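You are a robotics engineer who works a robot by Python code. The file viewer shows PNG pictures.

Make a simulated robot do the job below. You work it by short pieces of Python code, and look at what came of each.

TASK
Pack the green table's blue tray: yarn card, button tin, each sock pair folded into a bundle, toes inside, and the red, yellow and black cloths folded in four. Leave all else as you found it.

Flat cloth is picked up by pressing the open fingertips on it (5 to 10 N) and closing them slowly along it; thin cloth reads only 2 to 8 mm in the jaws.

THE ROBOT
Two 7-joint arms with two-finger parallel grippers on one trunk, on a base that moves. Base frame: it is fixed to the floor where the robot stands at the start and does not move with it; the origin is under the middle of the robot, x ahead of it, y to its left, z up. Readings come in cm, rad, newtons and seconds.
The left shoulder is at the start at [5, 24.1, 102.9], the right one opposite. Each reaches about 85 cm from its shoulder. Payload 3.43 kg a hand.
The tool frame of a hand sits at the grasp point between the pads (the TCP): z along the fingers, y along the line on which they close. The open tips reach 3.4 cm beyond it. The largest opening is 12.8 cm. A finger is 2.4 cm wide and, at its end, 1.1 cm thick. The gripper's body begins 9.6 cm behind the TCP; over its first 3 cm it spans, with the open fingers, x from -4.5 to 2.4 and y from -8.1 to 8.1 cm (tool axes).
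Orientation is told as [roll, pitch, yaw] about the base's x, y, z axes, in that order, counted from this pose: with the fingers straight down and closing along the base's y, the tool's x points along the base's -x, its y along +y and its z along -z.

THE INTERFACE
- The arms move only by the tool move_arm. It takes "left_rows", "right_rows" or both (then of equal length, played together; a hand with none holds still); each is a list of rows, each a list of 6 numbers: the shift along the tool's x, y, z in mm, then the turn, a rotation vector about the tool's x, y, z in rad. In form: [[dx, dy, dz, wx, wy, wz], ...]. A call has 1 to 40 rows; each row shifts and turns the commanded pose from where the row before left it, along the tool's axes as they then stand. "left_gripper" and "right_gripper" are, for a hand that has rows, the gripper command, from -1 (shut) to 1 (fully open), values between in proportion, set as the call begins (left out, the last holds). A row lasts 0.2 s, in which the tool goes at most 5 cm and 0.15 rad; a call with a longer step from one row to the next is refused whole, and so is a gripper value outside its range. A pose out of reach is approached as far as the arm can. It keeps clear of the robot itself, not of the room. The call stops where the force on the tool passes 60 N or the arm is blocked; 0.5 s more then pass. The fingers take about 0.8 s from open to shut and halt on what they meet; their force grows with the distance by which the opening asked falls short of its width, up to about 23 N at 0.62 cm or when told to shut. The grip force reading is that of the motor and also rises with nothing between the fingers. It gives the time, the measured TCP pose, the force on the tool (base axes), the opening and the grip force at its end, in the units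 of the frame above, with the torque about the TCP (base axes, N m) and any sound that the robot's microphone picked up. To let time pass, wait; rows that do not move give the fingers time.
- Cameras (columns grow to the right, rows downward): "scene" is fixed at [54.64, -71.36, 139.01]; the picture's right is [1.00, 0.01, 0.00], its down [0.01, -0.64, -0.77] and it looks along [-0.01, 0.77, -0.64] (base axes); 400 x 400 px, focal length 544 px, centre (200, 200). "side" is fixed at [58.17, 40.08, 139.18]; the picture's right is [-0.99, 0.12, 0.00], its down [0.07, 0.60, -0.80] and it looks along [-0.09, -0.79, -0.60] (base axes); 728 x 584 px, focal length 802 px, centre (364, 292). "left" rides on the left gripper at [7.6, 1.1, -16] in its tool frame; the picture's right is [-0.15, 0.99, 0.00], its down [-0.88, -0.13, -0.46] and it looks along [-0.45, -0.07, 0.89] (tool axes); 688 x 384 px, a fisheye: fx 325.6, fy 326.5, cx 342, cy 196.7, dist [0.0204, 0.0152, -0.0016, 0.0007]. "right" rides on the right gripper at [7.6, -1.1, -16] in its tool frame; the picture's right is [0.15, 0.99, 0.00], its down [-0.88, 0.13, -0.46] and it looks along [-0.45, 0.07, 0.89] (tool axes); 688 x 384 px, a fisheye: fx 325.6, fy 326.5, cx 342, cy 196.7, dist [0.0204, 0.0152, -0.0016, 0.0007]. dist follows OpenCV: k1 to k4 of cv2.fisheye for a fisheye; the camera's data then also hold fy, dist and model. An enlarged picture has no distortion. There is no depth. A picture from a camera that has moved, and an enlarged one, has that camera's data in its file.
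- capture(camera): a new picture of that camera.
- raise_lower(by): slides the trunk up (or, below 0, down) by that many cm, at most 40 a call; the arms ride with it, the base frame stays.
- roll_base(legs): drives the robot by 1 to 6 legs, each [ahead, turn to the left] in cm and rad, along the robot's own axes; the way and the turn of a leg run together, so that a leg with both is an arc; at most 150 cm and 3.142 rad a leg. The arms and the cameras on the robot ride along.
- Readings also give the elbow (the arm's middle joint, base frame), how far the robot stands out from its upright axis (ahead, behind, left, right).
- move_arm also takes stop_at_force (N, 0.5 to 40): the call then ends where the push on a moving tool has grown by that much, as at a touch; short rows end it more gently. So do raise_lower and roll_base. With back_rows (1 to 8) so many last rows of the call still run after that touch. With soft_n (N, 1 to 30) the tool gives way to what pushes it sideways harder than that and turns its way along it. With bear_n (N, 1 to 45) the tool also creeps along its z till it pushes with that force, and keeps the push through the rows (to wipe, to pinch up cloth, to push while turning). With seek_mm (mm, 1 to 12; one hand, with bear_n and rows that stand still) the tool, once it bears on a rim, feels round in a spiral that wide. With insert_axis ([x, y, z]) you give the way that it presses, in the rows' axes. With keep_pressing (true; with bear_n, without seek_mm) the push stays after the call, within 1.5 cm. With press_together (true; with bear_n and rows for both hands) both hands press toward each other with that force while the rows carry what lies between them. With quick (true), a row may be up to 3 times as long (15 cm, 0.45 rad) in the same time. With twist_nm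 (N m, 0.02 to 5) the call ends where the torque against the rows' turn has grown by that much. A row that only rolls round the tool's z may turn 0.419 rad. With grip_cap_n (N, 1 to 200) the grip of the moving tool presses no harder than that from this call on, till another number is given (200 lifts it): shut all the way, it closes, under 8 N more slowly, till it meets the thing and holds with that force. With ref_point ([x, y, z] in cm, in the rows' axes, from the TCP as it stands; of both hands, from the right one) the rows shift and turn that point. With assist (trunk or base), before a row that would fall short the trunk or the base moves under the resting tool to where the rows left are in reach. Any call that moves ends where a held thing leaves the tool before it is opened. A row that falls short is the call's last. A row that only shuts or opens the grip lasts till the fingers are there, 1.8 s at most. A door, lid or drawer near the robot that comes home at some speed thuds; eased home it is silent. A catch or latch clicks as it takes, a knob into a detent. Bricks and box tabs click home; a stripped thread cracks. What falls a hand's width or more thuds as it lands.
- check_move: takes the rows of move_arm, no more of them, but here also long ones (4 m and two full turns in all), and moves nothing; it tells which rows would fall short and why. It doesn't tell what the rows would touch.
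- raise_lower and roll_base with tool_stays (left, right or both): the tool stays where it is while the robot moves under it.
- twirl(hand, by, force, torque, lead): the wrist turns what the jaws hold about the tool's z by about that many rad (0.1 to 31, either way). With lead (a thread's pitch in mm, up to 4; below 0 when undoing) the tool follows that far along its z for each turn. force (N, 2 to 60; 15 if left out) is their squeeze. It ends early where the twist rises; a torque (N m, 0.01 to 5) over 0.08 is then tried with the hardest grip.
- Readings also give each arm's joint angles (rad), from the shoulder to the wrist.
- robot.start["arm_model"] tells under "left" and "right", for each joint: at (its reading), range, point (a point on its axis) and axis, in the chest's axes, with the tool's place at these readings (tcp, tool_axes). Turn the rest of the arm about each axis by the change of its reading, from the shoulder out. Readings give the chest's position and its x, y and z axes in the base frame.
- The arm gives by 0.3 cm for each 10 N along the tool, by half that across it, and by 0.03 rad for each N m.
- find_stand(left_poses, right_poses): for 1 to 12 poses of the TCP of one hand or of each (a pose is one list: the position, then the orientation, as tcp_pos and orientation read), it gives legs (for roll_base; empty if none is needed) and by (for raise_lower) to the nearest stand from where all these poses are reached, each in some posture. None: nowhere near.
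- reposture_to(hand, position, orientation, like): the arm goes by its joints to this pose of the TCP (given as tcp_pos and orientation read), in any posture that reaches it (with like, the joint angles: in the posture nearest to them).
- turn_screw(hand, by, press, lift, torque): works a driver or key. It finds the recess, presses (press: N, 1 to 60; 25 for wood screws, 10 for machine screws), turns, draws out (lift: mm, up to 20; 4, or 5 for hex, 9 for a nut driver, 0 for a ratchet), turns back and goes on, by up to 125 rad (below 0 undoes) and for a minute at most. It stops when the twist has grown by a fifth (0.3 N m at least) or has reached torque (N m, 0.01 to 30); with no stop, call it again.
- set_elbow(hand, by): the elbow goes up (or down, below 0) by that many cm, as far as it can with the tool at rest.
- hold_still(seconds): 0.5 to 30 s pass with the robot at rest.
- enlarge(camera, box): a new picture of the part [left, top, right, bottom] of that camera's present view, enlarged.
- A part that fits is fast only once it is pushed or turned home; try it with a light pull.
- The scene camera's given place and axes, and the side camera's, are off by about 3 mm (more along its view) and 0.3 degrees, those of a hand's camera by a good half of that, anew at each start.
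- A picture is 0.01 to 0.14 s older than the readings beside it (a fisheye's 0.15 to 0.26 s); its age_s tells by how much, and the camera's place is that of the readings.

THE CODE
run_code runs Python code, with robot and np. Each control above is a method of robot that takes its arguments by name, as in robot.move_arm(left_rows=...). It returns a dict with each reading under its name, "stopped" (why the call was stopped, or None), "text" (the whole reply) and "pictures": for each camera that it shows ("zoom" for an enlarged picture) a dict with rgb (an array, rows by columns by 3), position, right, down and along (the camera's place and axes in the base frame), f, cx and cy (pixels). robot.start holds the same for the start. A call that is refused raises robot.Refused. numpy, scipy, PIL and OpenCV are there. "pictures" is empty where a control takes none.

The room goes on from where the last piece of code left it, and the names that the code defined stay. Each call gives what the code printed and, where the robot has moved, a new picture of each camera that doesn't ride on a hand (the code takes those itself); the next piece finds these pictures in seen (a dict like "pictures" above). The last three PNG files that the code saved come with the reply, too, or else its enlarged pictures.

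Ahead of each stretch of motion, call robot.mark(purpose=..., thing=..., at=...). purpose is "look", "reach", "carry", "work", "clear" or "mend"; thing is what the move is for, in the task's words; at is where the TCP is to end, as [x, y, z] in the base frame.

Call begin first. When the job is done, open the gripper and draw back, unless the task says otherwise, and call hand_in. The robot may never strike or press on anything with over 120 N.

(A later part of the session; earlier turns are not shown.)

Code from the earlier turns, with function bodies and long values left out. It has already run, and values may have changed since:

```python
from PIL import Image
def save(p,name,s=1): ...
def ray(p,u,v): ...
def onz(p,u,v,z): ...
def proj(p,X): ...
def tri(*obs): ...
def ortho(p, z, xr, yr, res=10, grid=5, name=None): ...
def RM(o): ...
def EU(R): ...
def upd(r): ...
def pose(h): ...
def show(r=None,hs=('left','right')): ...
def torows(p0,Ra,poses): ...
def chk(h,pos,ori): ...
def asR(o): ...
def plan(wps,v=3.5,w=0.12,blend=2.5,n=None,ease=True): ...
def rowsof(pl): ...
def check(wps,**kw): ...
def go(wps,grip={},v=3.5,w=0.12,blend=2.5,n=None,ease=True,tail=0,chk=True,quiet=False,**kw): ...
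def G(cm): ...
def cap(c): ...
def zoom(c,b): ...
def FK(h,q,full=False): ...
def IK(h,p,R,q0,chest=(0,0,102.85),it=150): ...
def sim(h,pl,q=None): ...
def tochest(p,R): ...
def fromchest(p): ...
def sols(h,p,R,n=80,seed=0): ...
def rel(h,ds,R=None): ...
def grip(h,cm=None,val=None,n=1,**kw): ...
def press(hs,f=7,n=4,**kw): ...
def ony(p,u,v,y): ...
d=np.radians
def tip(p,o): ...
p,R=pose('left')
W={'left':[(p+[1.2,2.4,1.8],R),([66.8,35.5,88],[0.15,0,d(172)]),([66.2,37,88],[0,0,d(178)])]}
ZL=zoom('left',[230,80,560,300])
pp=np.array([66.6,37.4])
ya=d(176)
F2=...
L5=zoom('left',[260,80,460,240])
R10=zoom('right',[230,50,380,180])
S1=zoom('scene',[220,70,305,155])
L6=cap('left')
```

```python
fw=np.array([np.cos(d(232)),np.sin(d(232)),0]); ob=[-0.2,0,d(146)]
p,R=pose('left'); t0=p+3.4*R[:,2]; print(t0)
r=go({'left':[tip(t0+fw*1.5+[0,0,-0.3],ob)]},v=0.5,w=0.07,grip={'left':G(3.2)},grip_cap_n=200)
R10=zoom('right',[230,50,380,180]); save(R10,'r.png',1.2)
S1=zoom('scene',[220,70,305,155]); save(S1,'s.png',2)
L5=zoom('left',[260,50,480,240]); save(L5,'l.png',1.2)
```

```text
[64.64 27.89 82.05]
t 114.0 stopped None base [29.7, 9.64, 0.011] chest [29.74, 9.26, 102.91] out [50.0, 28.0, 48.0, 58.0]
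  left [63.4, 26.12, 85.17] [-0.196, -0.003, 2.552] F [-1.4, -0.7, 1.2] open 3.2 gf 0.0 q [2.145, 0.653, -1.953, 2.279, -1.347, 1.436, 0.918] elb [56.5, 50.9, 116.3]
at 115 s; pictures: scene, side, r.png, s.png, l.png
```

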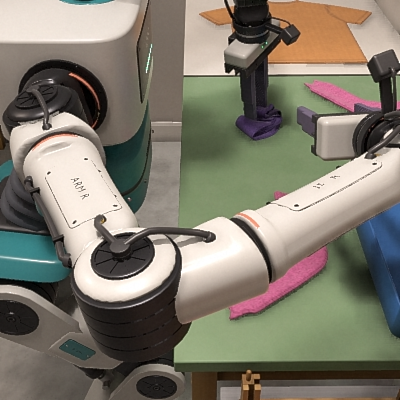

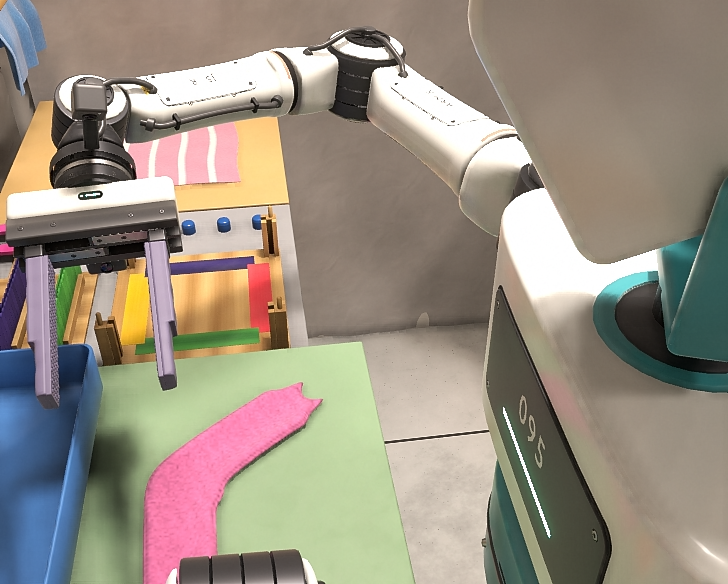

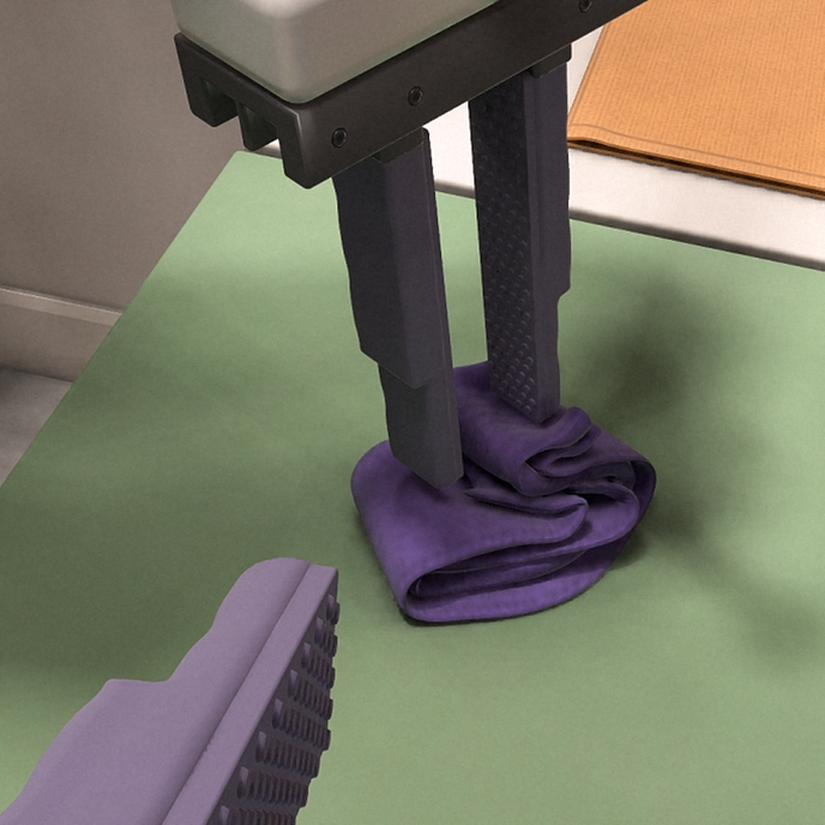

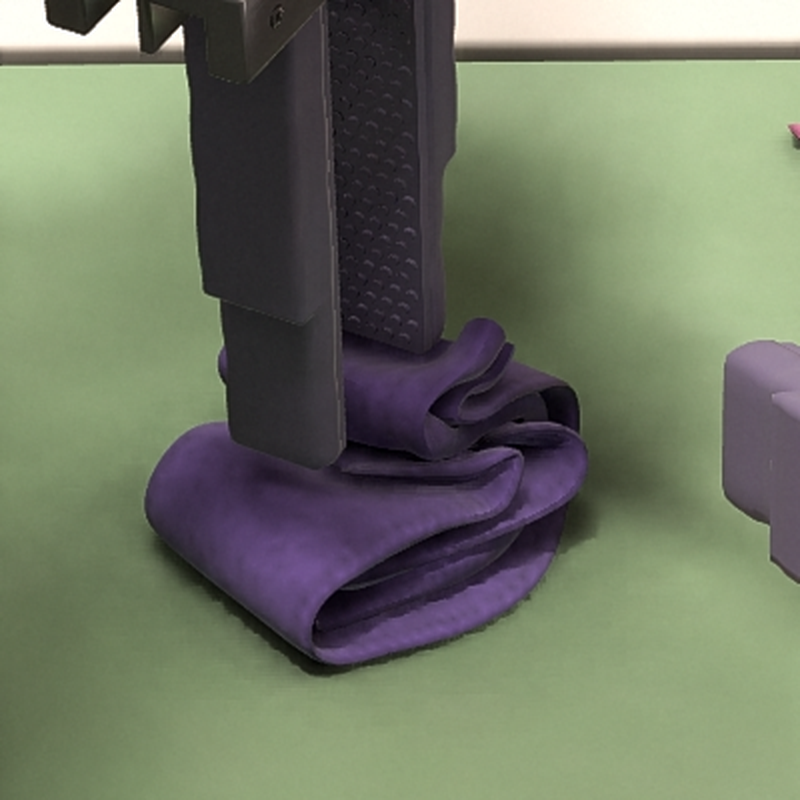

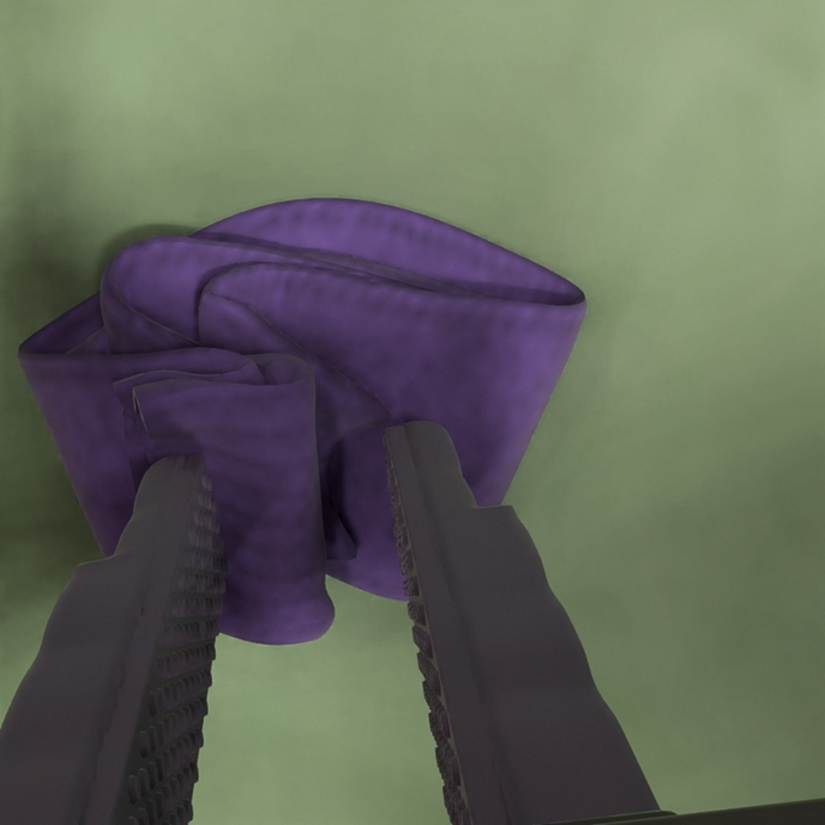

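```python
fw=np.array([np.cos(d(241)),np.sin(d(241)),0]); ob=[0.1,0,d(148)]
p,R=pose('left'); t0=p+3.4*R[:,2]; print(t0)
t1=t0.copy(); t1[2]=81.65
r=go({'left':[tip(t1-fw*0.2,ob),tip(t1+fw*1.5,ob),tip(t1+fw*3.2+[0,0,-0.2],ob)]},v=0.6,w=0.08,blend=0.4)
R10=zoom('right',[230,50,380,180]); save(R10,'r.png',1.2)
S1=zoom('scene',[220,70,305,155]); save(S1,'s.png',2)
L5=zoom('left',[220,50,440,240]); save(L5,'l.png',1.2)
```

```text
[63.76 26.68 81.84]
t 117.5 stopped None base [29.7, 9.64, 0.011] chest [29.74, 9.26, 102.81] out [50.0, 28.0, 52.0, 58.0]
  left [62.33, 24.24, 84.77] [0.096, 0.004, 2.583] F [-0.1, -1.0, 1.2] open 3.2 gf 0.0 q [2.075, 0.803, -1.92, 2.236, -1.211, 1.314, 0.764] elb [54.8, 54.5, 113.3]
at 117 s; pictures: scene, side, r.png, s.png, l.png
```

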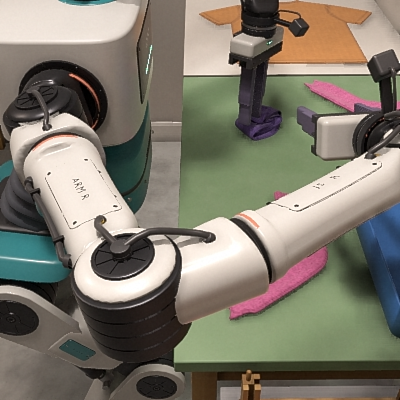

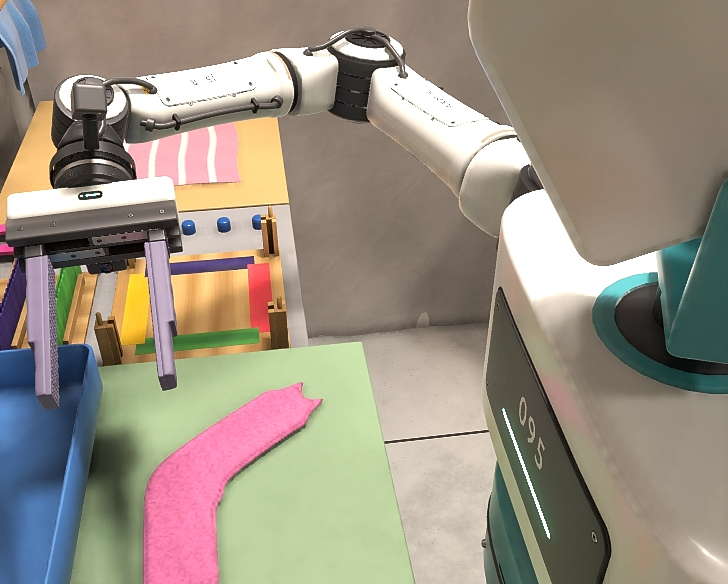

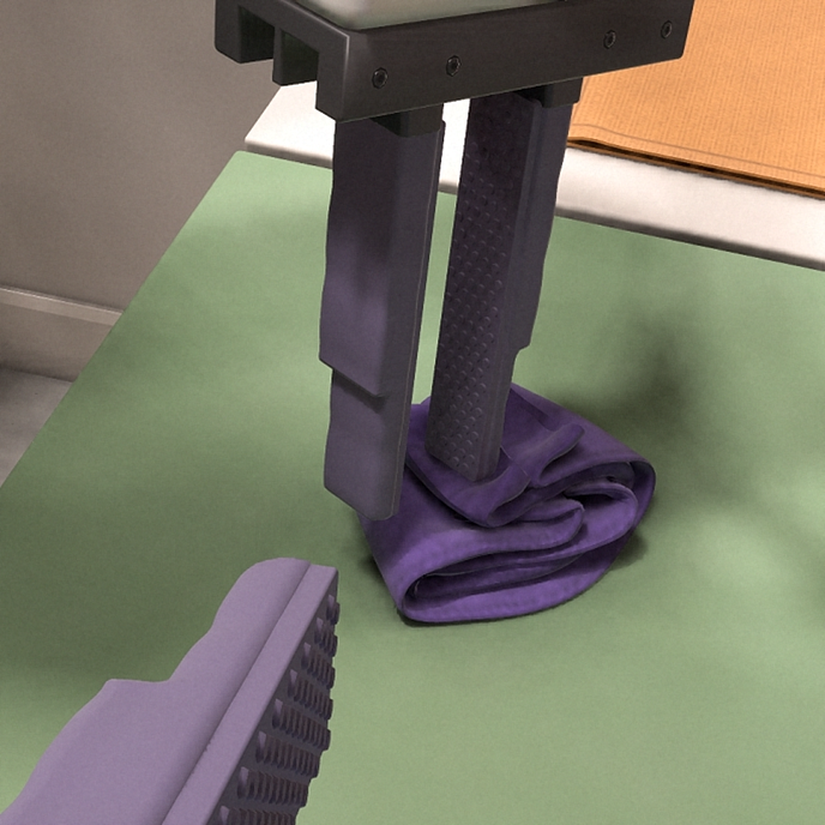

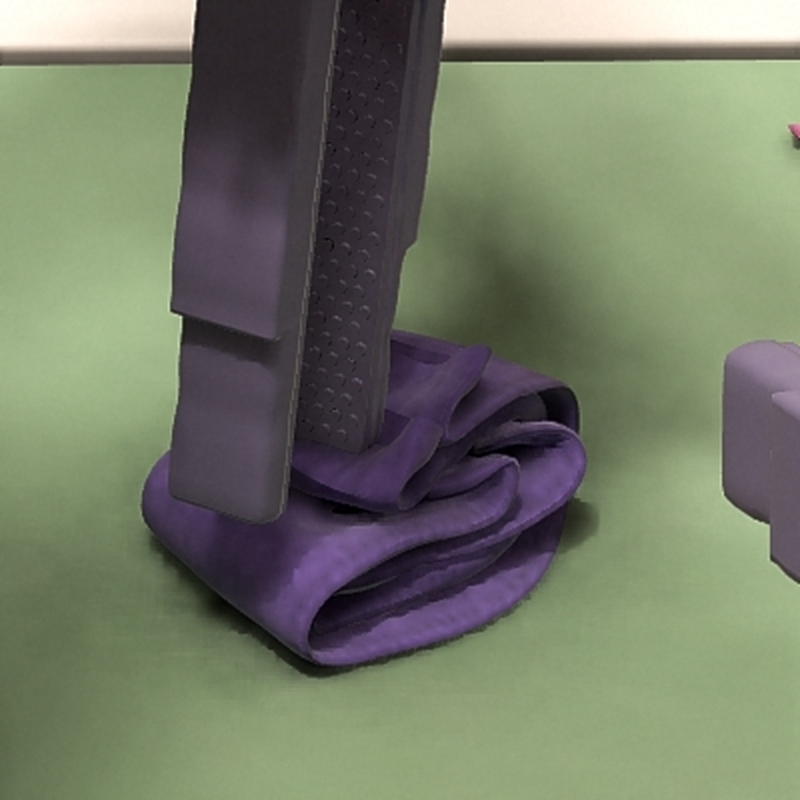

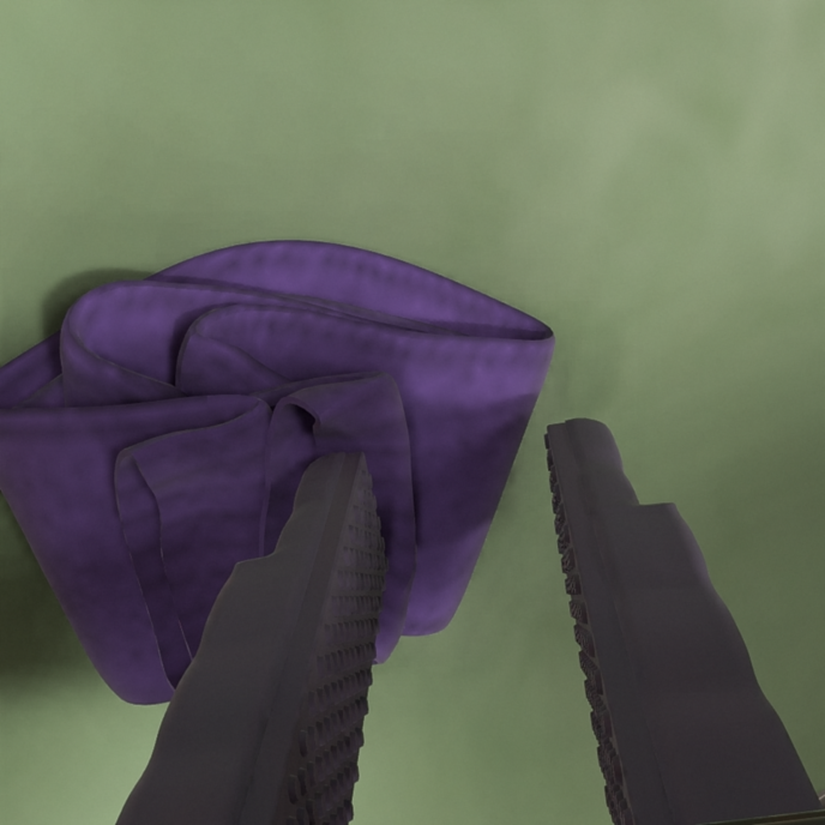

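```python
t2=t1+fw*3.2+[0,0,-0.2]
r=go({'left':[tip(t2+fw*1.6+[0,0,-0.25],ob),tip(t2+fw*3.0+[0,0,-0.3],ob)]},v=0.7,w=0.08,blend=0.4)
robot.mark(purpose='reach',thing='purple sock bundle',at=[64.5,26,81.8])
r=go({'left':[tip(t2+fw*3.0+[0,0,3],ob),([64,26,91],[0,0,d(175)])]},v=2,w=0.1,blend=1.5,grip={'left':G(11)})
R10=zoom('right',[230,50,380,180]); save(R10,'r.png',1.2)
S1=zoom('scene',[220,70,305,155]); save(S1,'s.png',2)
ZL=zoom('left',[250,60,440,240]); a=ortho(ZL,80.5,(55,75),(16,36),res=40,grid=2,name='o1.png')
```

```text
t 119.1 stopped None base [29.7, 9.64, 0.011] chest [29.74, 9.26, 102.81] out [50.0, 28.0, 50.0, 58.0]
  left [60.94, 21.56, 84.58] [0.099, -0.005, 2.581] F [-0.7, 0.3, 1.7] open 3.2 gf 0.1 q [2.063, 0.714, -1.894, 2.251, -1.203, 1.281, 0.86] elb [56.5, 52.4, 113.9]
t 121.2 stopped None base [29.7, 9.64, 0.011] chest [29.74, 9.27, 102.95] out [50.0, 28.0, 51.0, 58.0]
  left [64.0, 26.06, 90.98] [0.009, 0.002, 3.054] F [-2.2, -0.9, 0.6] open 10.95 gf 0.2 q [2.244, 0.787, -1.906, 2.155, -1.093, 1.452, 1.168] elb [53.0, 54.1, 116.9]
at 121 s; pictures: scene, side, r.png, s.png, o1.png
```

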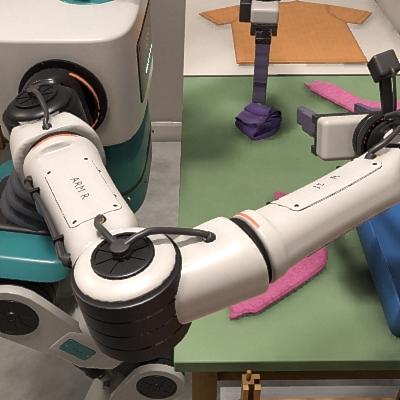

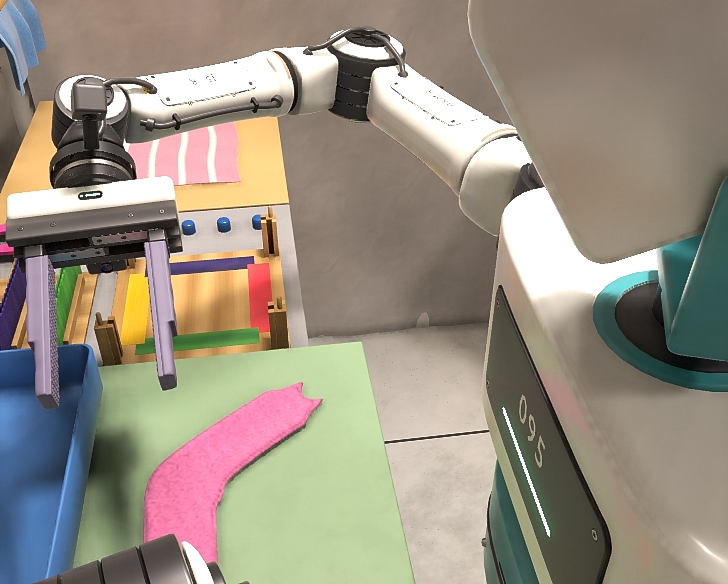

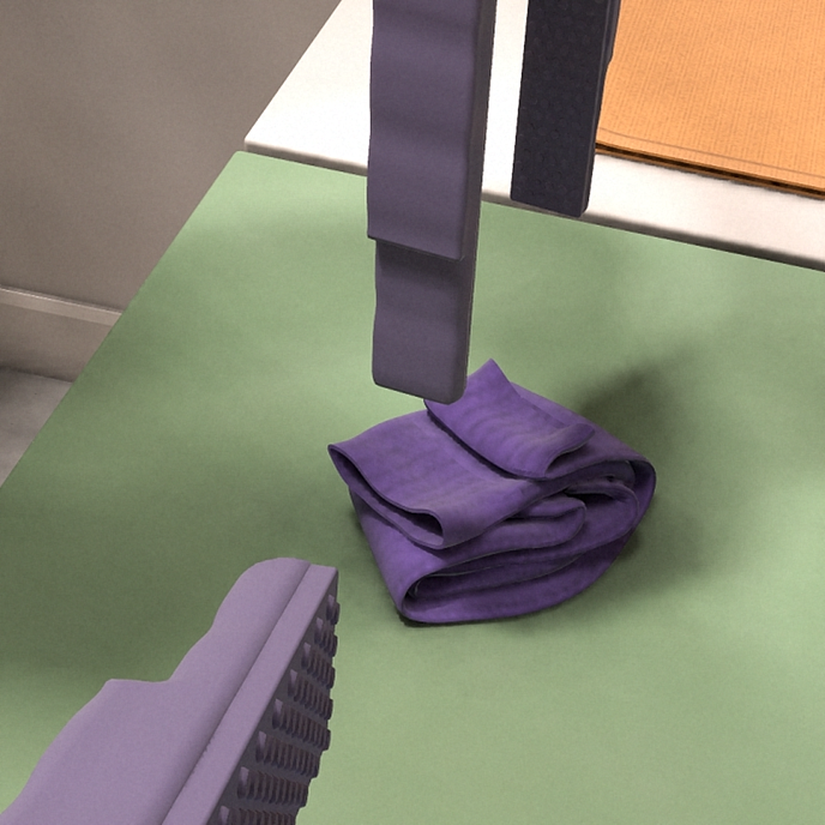

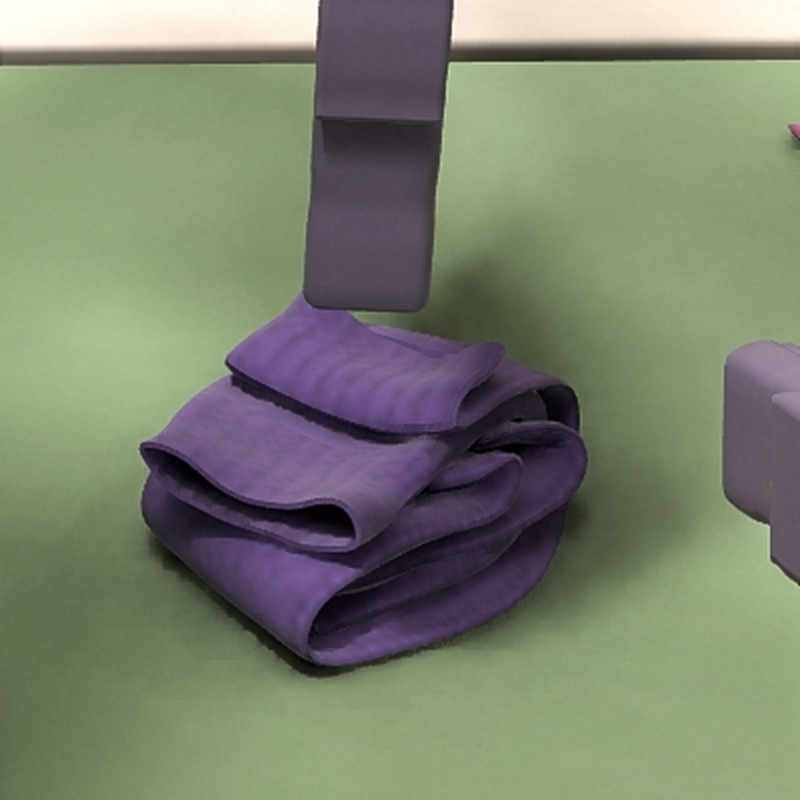

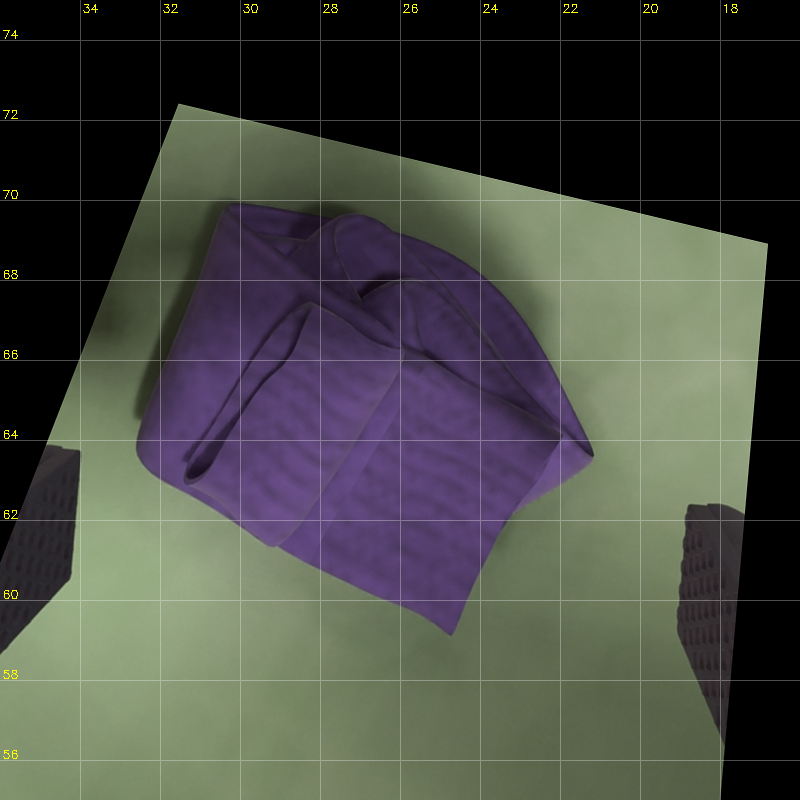

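```python
og=[0,0.55,d(62)]; pg=np.array([65.45,27.7,81.65]); op=[0,0.55,d(142)]
pl=np.array([95,0.3,82.3])
print(check({'left':[(pg+[0,0,7],og),(pg,og),(pg+[2,-2,10],og),([82,10,92],[0,0.55,d(115)]),([93,0.5,91],op),(pl,op)]},v=4.5,w=0.14))
r=go({'left':[(pg+[0,0,6.5],og),(pg,og)]},v=2.5,w=0.13,blend=1.2,grip={'left':G(11)})
L5=zoom('left',[230,60,460,270]); save(L5,'l0.png')
r=grip('left',4.2,grip_cap_n=10)
L5=zoom('left',[230,60,460,270]); save(L5,'l.png')
S1=zoom('scene',[220,70,305,155]); save(S1,'s.png',2)
```

```text
33 rows: every row is in reach
t 125.7 stopped None base [29.7, 9.64, 0.011] chest [29.74, 9.26, 102.71] out [50.0, 28.0, 57.0, 58.0]
  left [65.45, 27.66, 81.61] [0.003, 0.55, 1.087] F [-1.5, -1.7, 2.5] open 10.95 gf 0.0 q [1.73, 1.086, -1.794, 1.97, -1.005, 1.285, -1.292] elb [50.4, 60.0, 104.8]
t 129.6 stopped None base [29.7, 9.64, 0.011] chest [29.74, 9.26, 102.71] out [50.0, 28.0, 57.0, 58.0]
  left [65.44, 27.66, 81.64] [0.003, 0.55, 1.087] F [-0.6, -1.4, 2.6] open 4.01 gf 0.5 q [1.73, 1.086, -1.794, 1.97, -1.005, 1.286, -1.293] elb [50.4, 60.0, 104.8]
at 130 s; pictures: scene, side, l0.png, l.png, s.png
```

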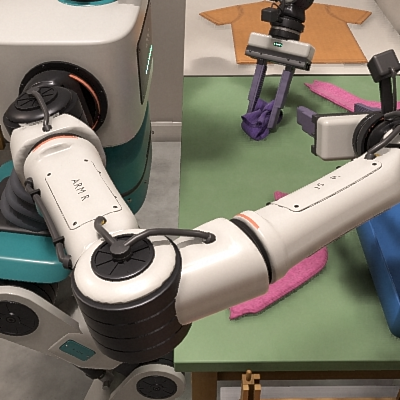

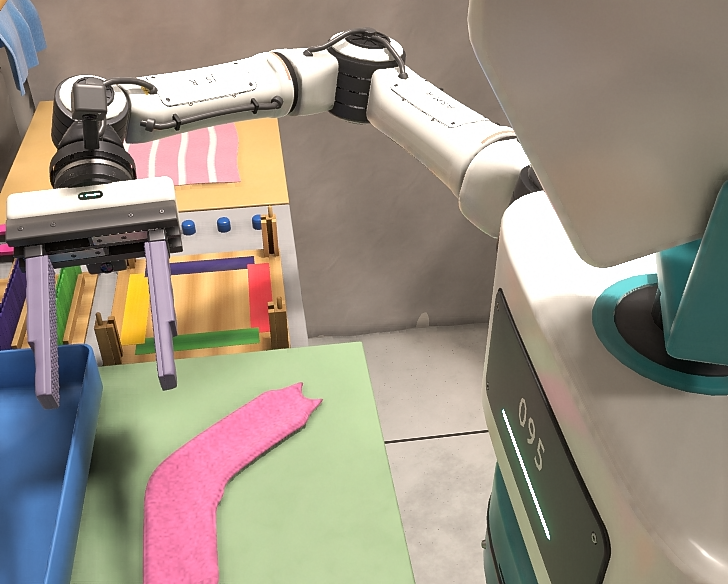

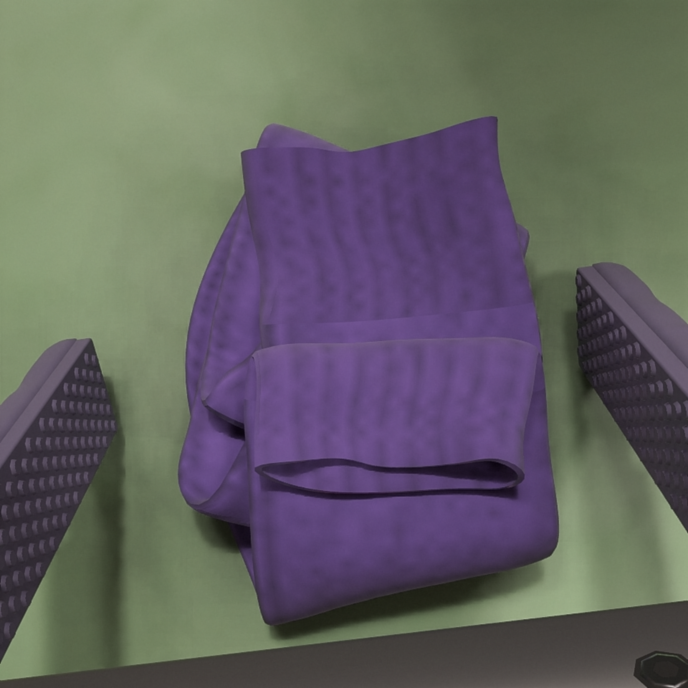

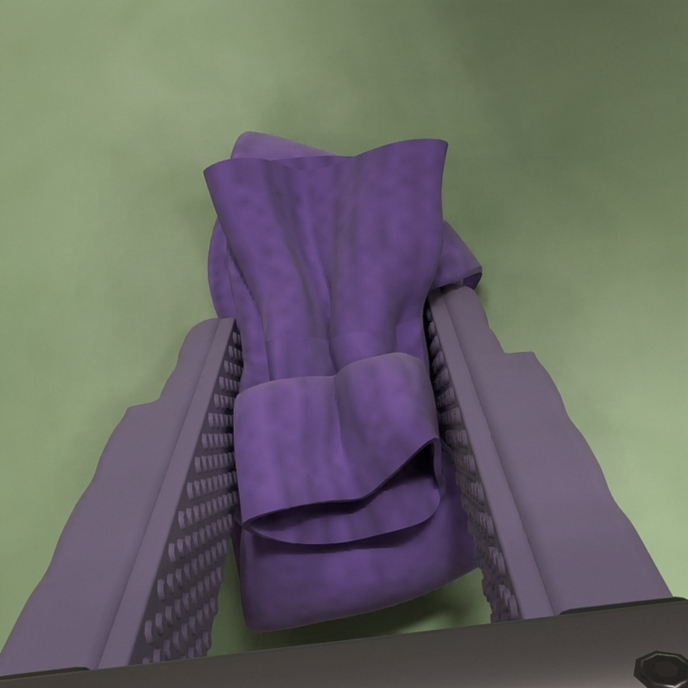

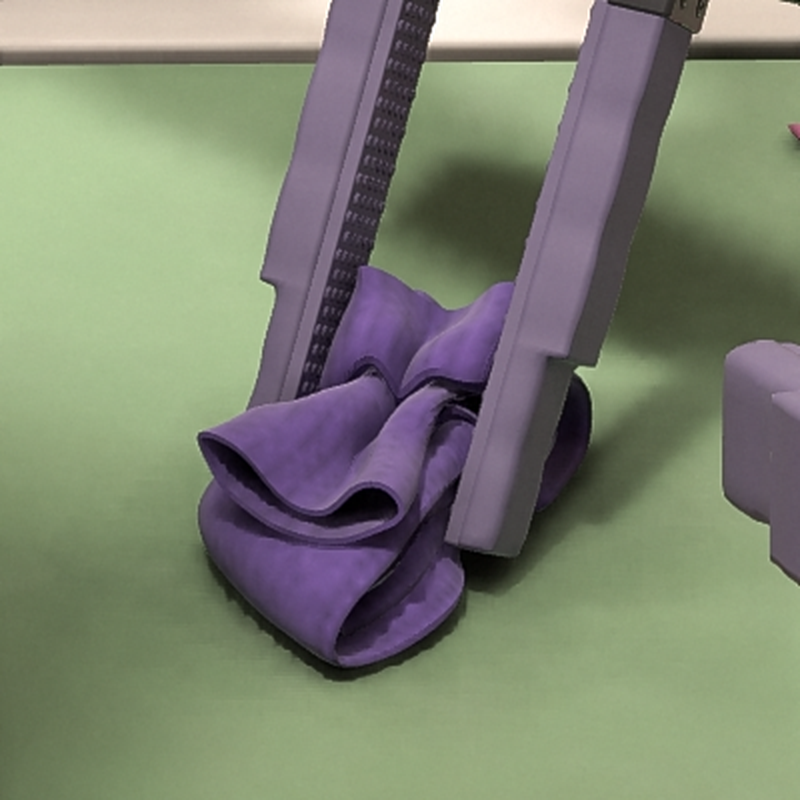

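```python
show()
L5=cap('left'); print(L5['position']); save(L5,'l.png',1.3)
```

```text
t 129.6 stopped None base [29.7, 9.64, 0.011] chest [29.74, 9.26, 102.71] out [50.0, 28.0, 57.0, 58.0]
  left [65.44, 27.66, 81.64] [0.003, 0.55, 1.087] F [-0.6, -1.4, 2.6] open 4.01 gf 0.5 q [1.73, 1.086, -1.794, 1.97, -1.005, 1.286, -1.293] elb [50.4, 60.0, 104.8]
  right [71.87, -6.07, 99.96] [0.005, 1.201, -1.442] F [0.9, 0.3, 2.1] open 7.17 gf 0.0 q [1.761, 1.18, -1.628, 1.751, -0.354, 1.189, -1.293] elb [48.6, -42.6, 105.2]
[65.28 29.89 99.16]
at 130 s; pictures: l.png
```

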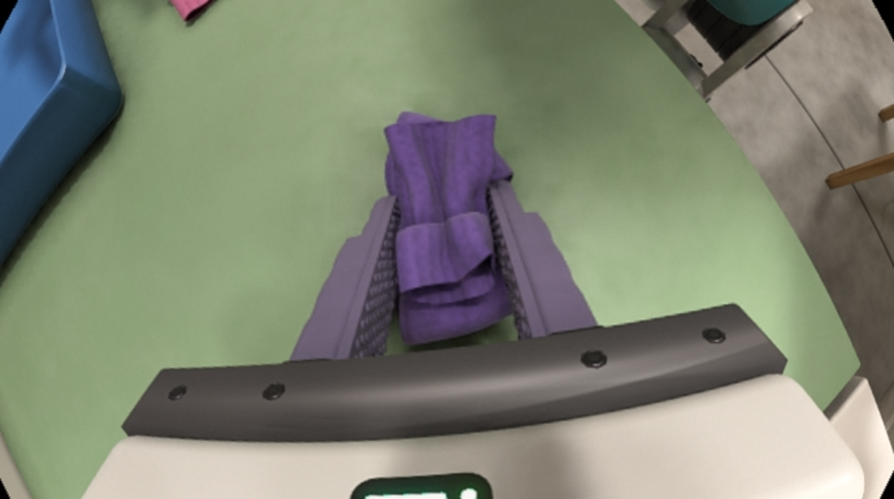

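```python
r=grip('left',3.0)
robot.mark(purpose='carry',thing='purple sock bundle',at=[float(x) for x in pl])
r=go({'left':[(pg+[0.5,-0.5,4],og),(pg+[3,-3,9.5],[0,0.55,d(70)])]},v=1.6,w=0.08)
L5=zoom('left',[230,60,460,270]); save(L5,'l.png')
S1=zoom('scene',[220,40,320,140]); save(S1,'s.png',2)
R10=zoom('right',[250,20,400,160]); save(R10,'r.png',1.2)
```

```text
t 130.9 stopped None base [29.7, 9.64, 0.011] chest [29.74, 9.26, 102.71] out [50.0, 28.0, 57.0, 58.0]
  left [65.46, 27.67, 81.65] [0.002, 0.55, 1.087] F [-0.7, -1.2, 2.5] open 3.03 gf 1.7 q [1.728, 1.086, -1.792, 1.97, -1.005, 1.286, -1.293] elb [50.4, 60.0, 104.8]
t 133.2 stopped None base [29.7, 9.64, 0.011] chest [29.73, 9.26, 102.82] out [50.0, 28.0, 55.0, 58.0]
  left [68.38, 24.68, 91.15] [0.005, 0.543, 1.225] F [-0.6, -0.9, 0.7] open 2.96 gf 1.0 q [1.895, 0.981, -1.7, 1.885, -0.888, 1.372, -1.052] elb [52.4, 58.2, 108.6]
at 133 s; pictures: scene, side, l.png, s.png, r.png
```

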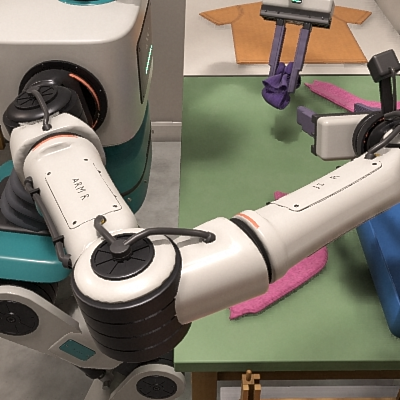

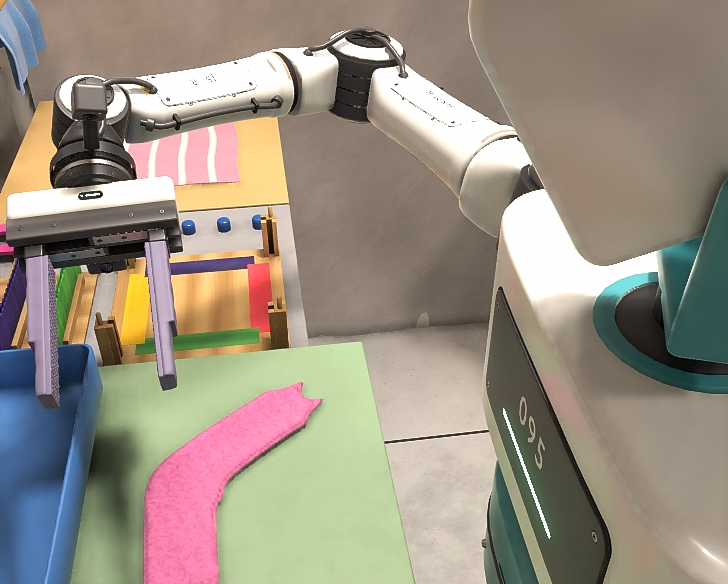

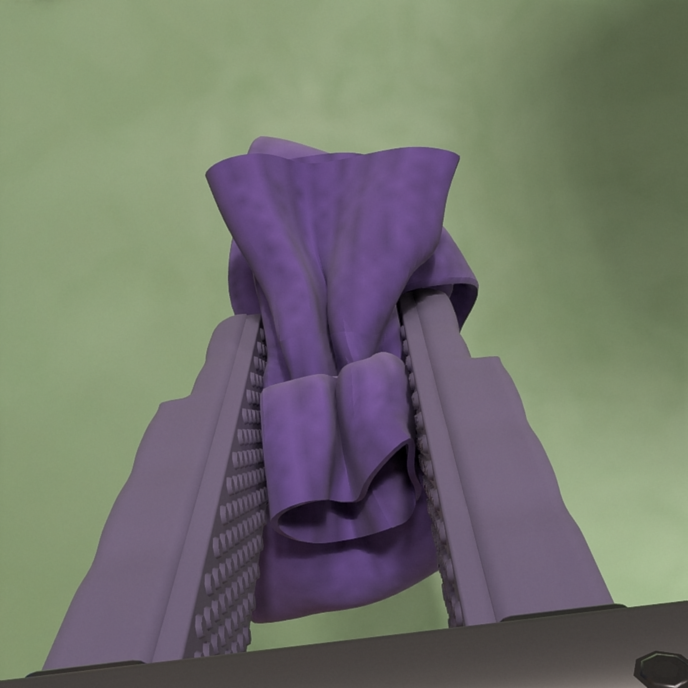

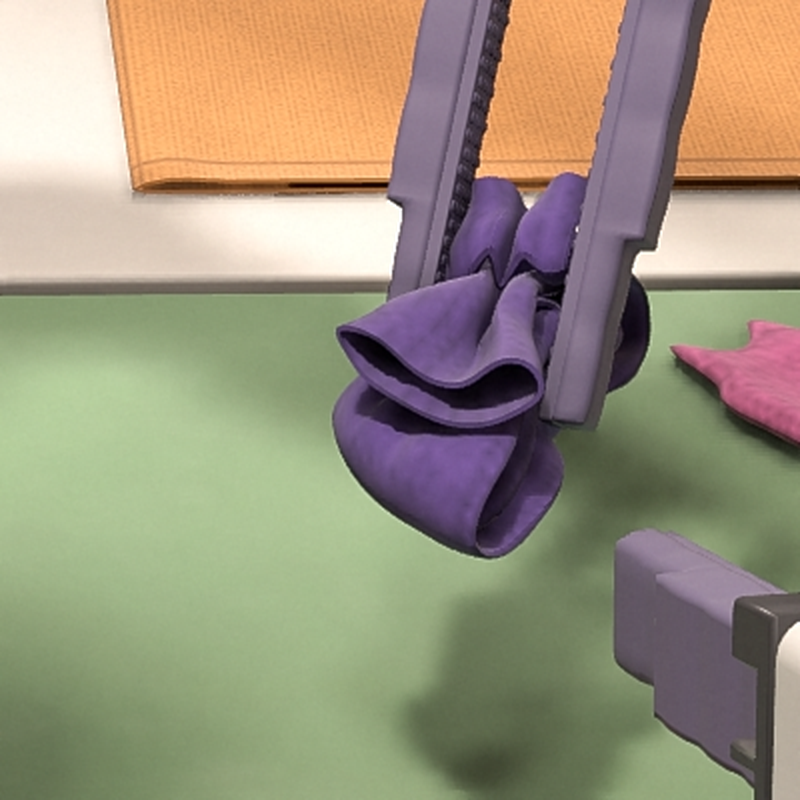

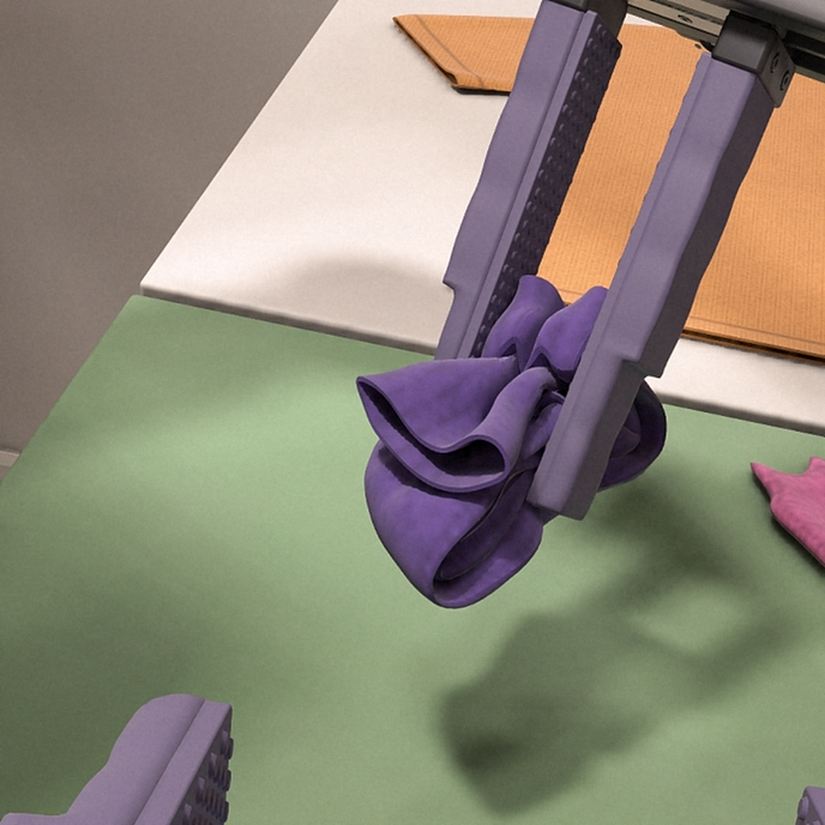

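```python
pl=np.array([96,0.0,82.2])
W={'left':[([82,11,92],[0,0.55,d(113)]),([93.5,0.5,91],op),(pl+[0,0,2],op),(pl,op)]}
print(check(W,v=2.4,w=0.1))
r=go(W,v=2.4,w=0.1)
L6=cap('left'); save(L6,'l.png',1.5)
```

```text
21 rows: every row is in reach
t 137.7 stopped None base [29.7, 9.64, 0.011] chest [29.74, 9.26, 102.94] out [70.0, 28.0, 30.0, 58.0]
  left [96.07, -0.11, 82.4] [0.002, 0.555, 2.475] F [-0.1, -1.8, 3.8] open 2.96 gf 1.1 q [1.726, -0.113, -1.965, 0.791, -1.278, 0.85, 0.213] elb [65.0, 28.29, 106.9]
at 138 s; pictures: scene, side, l.png
```

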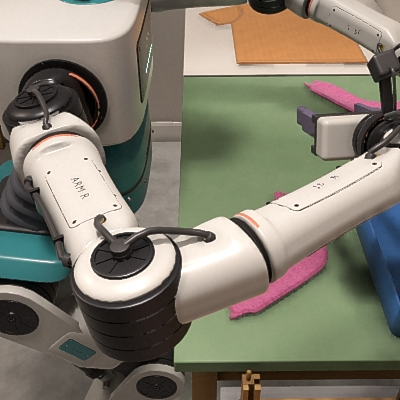

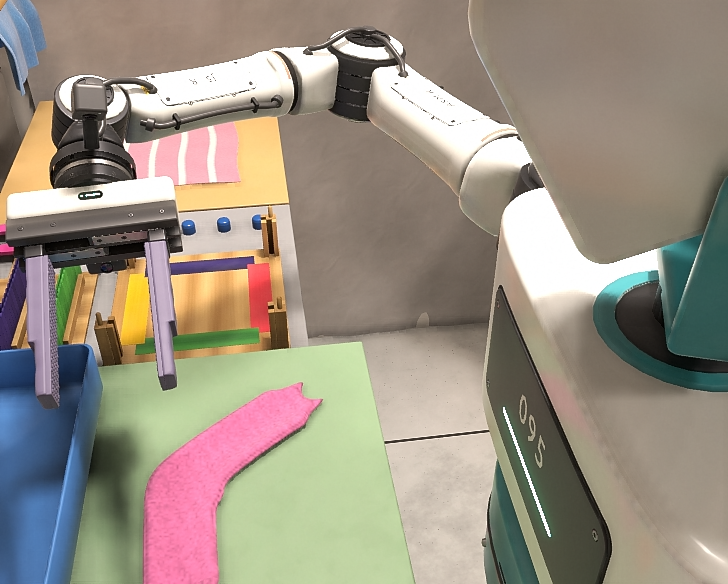

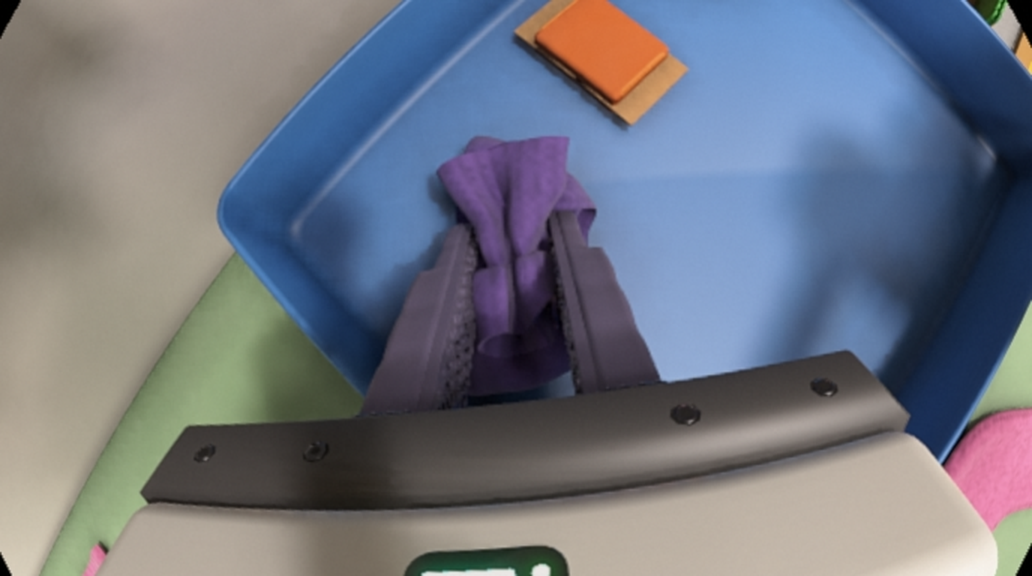

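```python
robot.mark(purpose='clear',thing='purple sock bundle',at=[93,2,91])
r=grip('left',7.4,grip_cap_n=200)
r=go({'left':[([95.5,0.2,86],op),([93,2,91],op)]},v=2)
L6=cap('left'); save(L6,'l.png',1.5)
ZL=zoom('left',[260,60,440,240]); save(ZL,'z1.png',1.2)
```

```text
t 138.6 stopped None base [29.7, 9.64, 0.011] chest [29.74, 9.26, 102.93] out [71.0, 28.0, 30.0, 58.0]
  left [95.93, -0.12, 82.32] [0.002, 0.555, 2.475] F [-0.7, -1.3, 1.9] open 7.34 gf 0.1 q [1.728, -0.108, -1.969, 0.805, -1.283, 0.845, 0.223] elb [65.0, 28.4, 107.0]
t 140.5 stopped None base [29.7, 9.64, 0.011] chest [29.74, 9.26, 102.82] out [68.0, 28.0, 30.0, 58.0]
  left [93.02, 1.99, 91.05] [-0.002, 0.55, 2.482] F [0.1, -1.3, 0.4] open 7.34 gf 0.2 q [1.95, 0.016, -1.958, 1.045, -1.218, 0.929, 0.321] elb [63.7, 32.2, 113.6]
at 140 s; pictures: scene, side, l.png, z1.png
```

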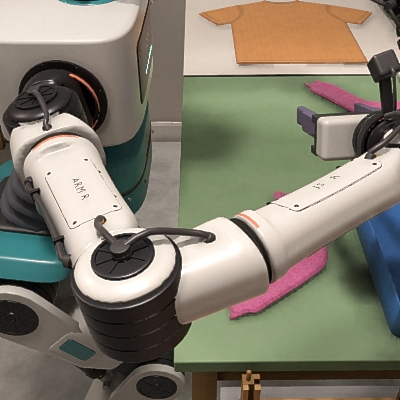

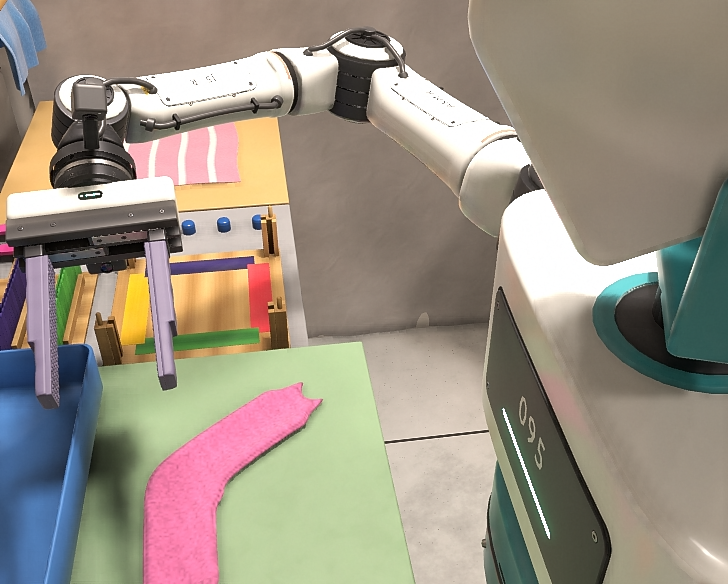

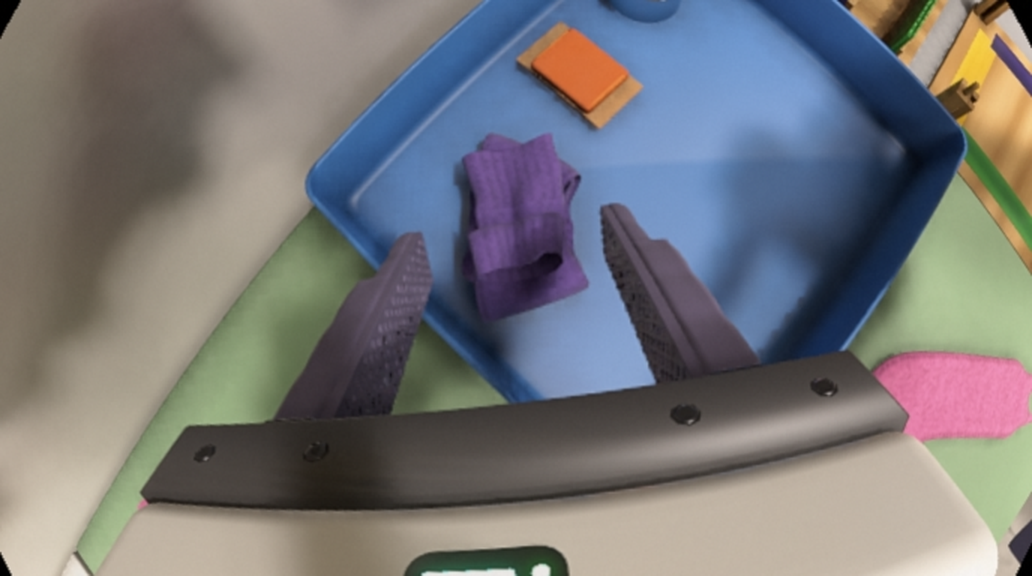

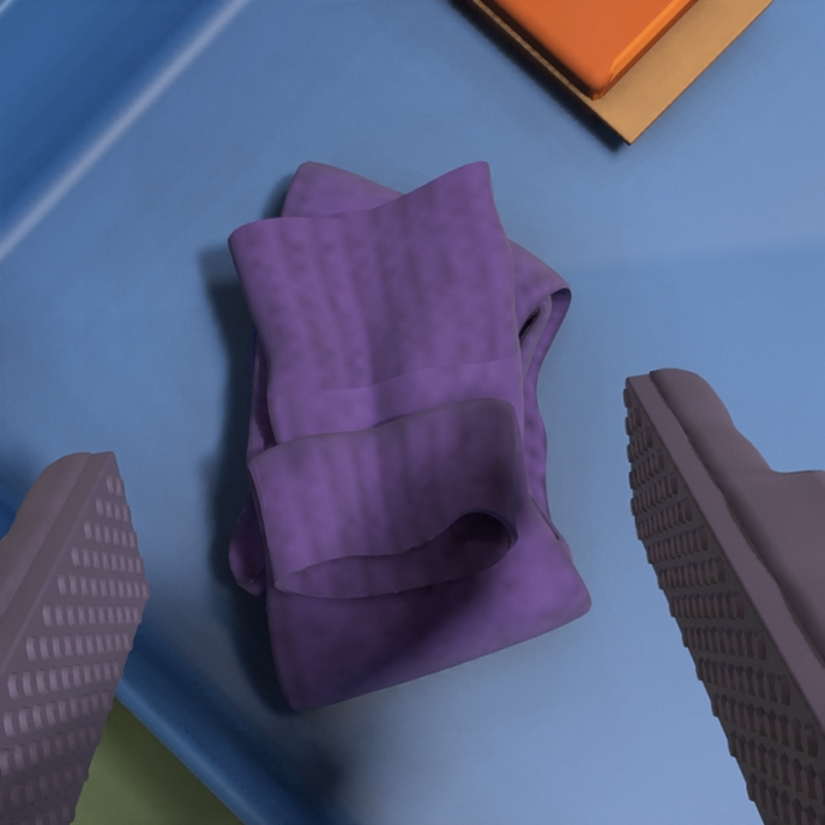

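```python
pB=np.array([80.45,43.05]); oB=[0,0,d(41)]
pA=np.array([69.0,0.9]); oA=[0,0,d(-175.5)]
W={'left':[([84,18,94],[0,0.3,d(100)]),([80.5,40,90],[0,0,d(45)]),([*pB,85],oB)],
   'right':[([70,-5,95],[0,0.7,d(-115)]),([69,0,89],[0,0.05,d(-170)]),([*pA,85],oA)]}
print(check(W))
Wc={'left':W['left']+[([*pB,81.7],oB)]*2,'right':W['right']+[([*pA,81.7],oA),([76.3,21.3,82],[0,0,d(-205)])]}
print(check(Wc,v=4.5,w=0.14))
robot.mark(purpose='reach',thing='pink socks',at=[*pA,81.7])
r=go(W,grip={'left':G(4.8),'right':G(4.6)})
L6=cap('left'); save(L6,'l.png',1.2); R6=cap('right'); save(R6,'r.png',1.2)
a=ortho(zoom('left',[220,60,460,280]),78.5,(70,92),(32,52),res=25,grid=2)
b=ortho(zoom('right',[220,60,460,280]),78.5,(58,80),(-10,10),res=25,grid=2)
Image.fromarray(np.hstack([a,b])).save('o1.png')
```

```text
20 rows: every row is in reach
23 rows: every row is in reach
t 144.9 stopped None base [29.7, 9.64, 0.011] chest [29.73, 9.25, 102.93] out [57.0, 28.0, 54.0, 42.0]
  left [80.55, 43.1, 84.93] [0.0, 0.003, 0.712] F [-0.9, -2.0, 0.0] open 4.76 gf 0.0 q [1.895, 0.916, -1.873, 1.497, -1.37, 1.546, -1.887] elb [53.9, 57.0, 108.9]
  right [69.08, 0.88, 85.01] [0.002, 0.002, -3.061] F [-0.9, 2.1, -1.7] open 4.56 gf 0.1 q [2.122, 0.445, -2.011, 1.93, -1.152, 1.251, 1.232] elb [59.9, -26.4, 117.3]
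at 145 s; pictures: scene, side, l.png, r.png, o1.png
```

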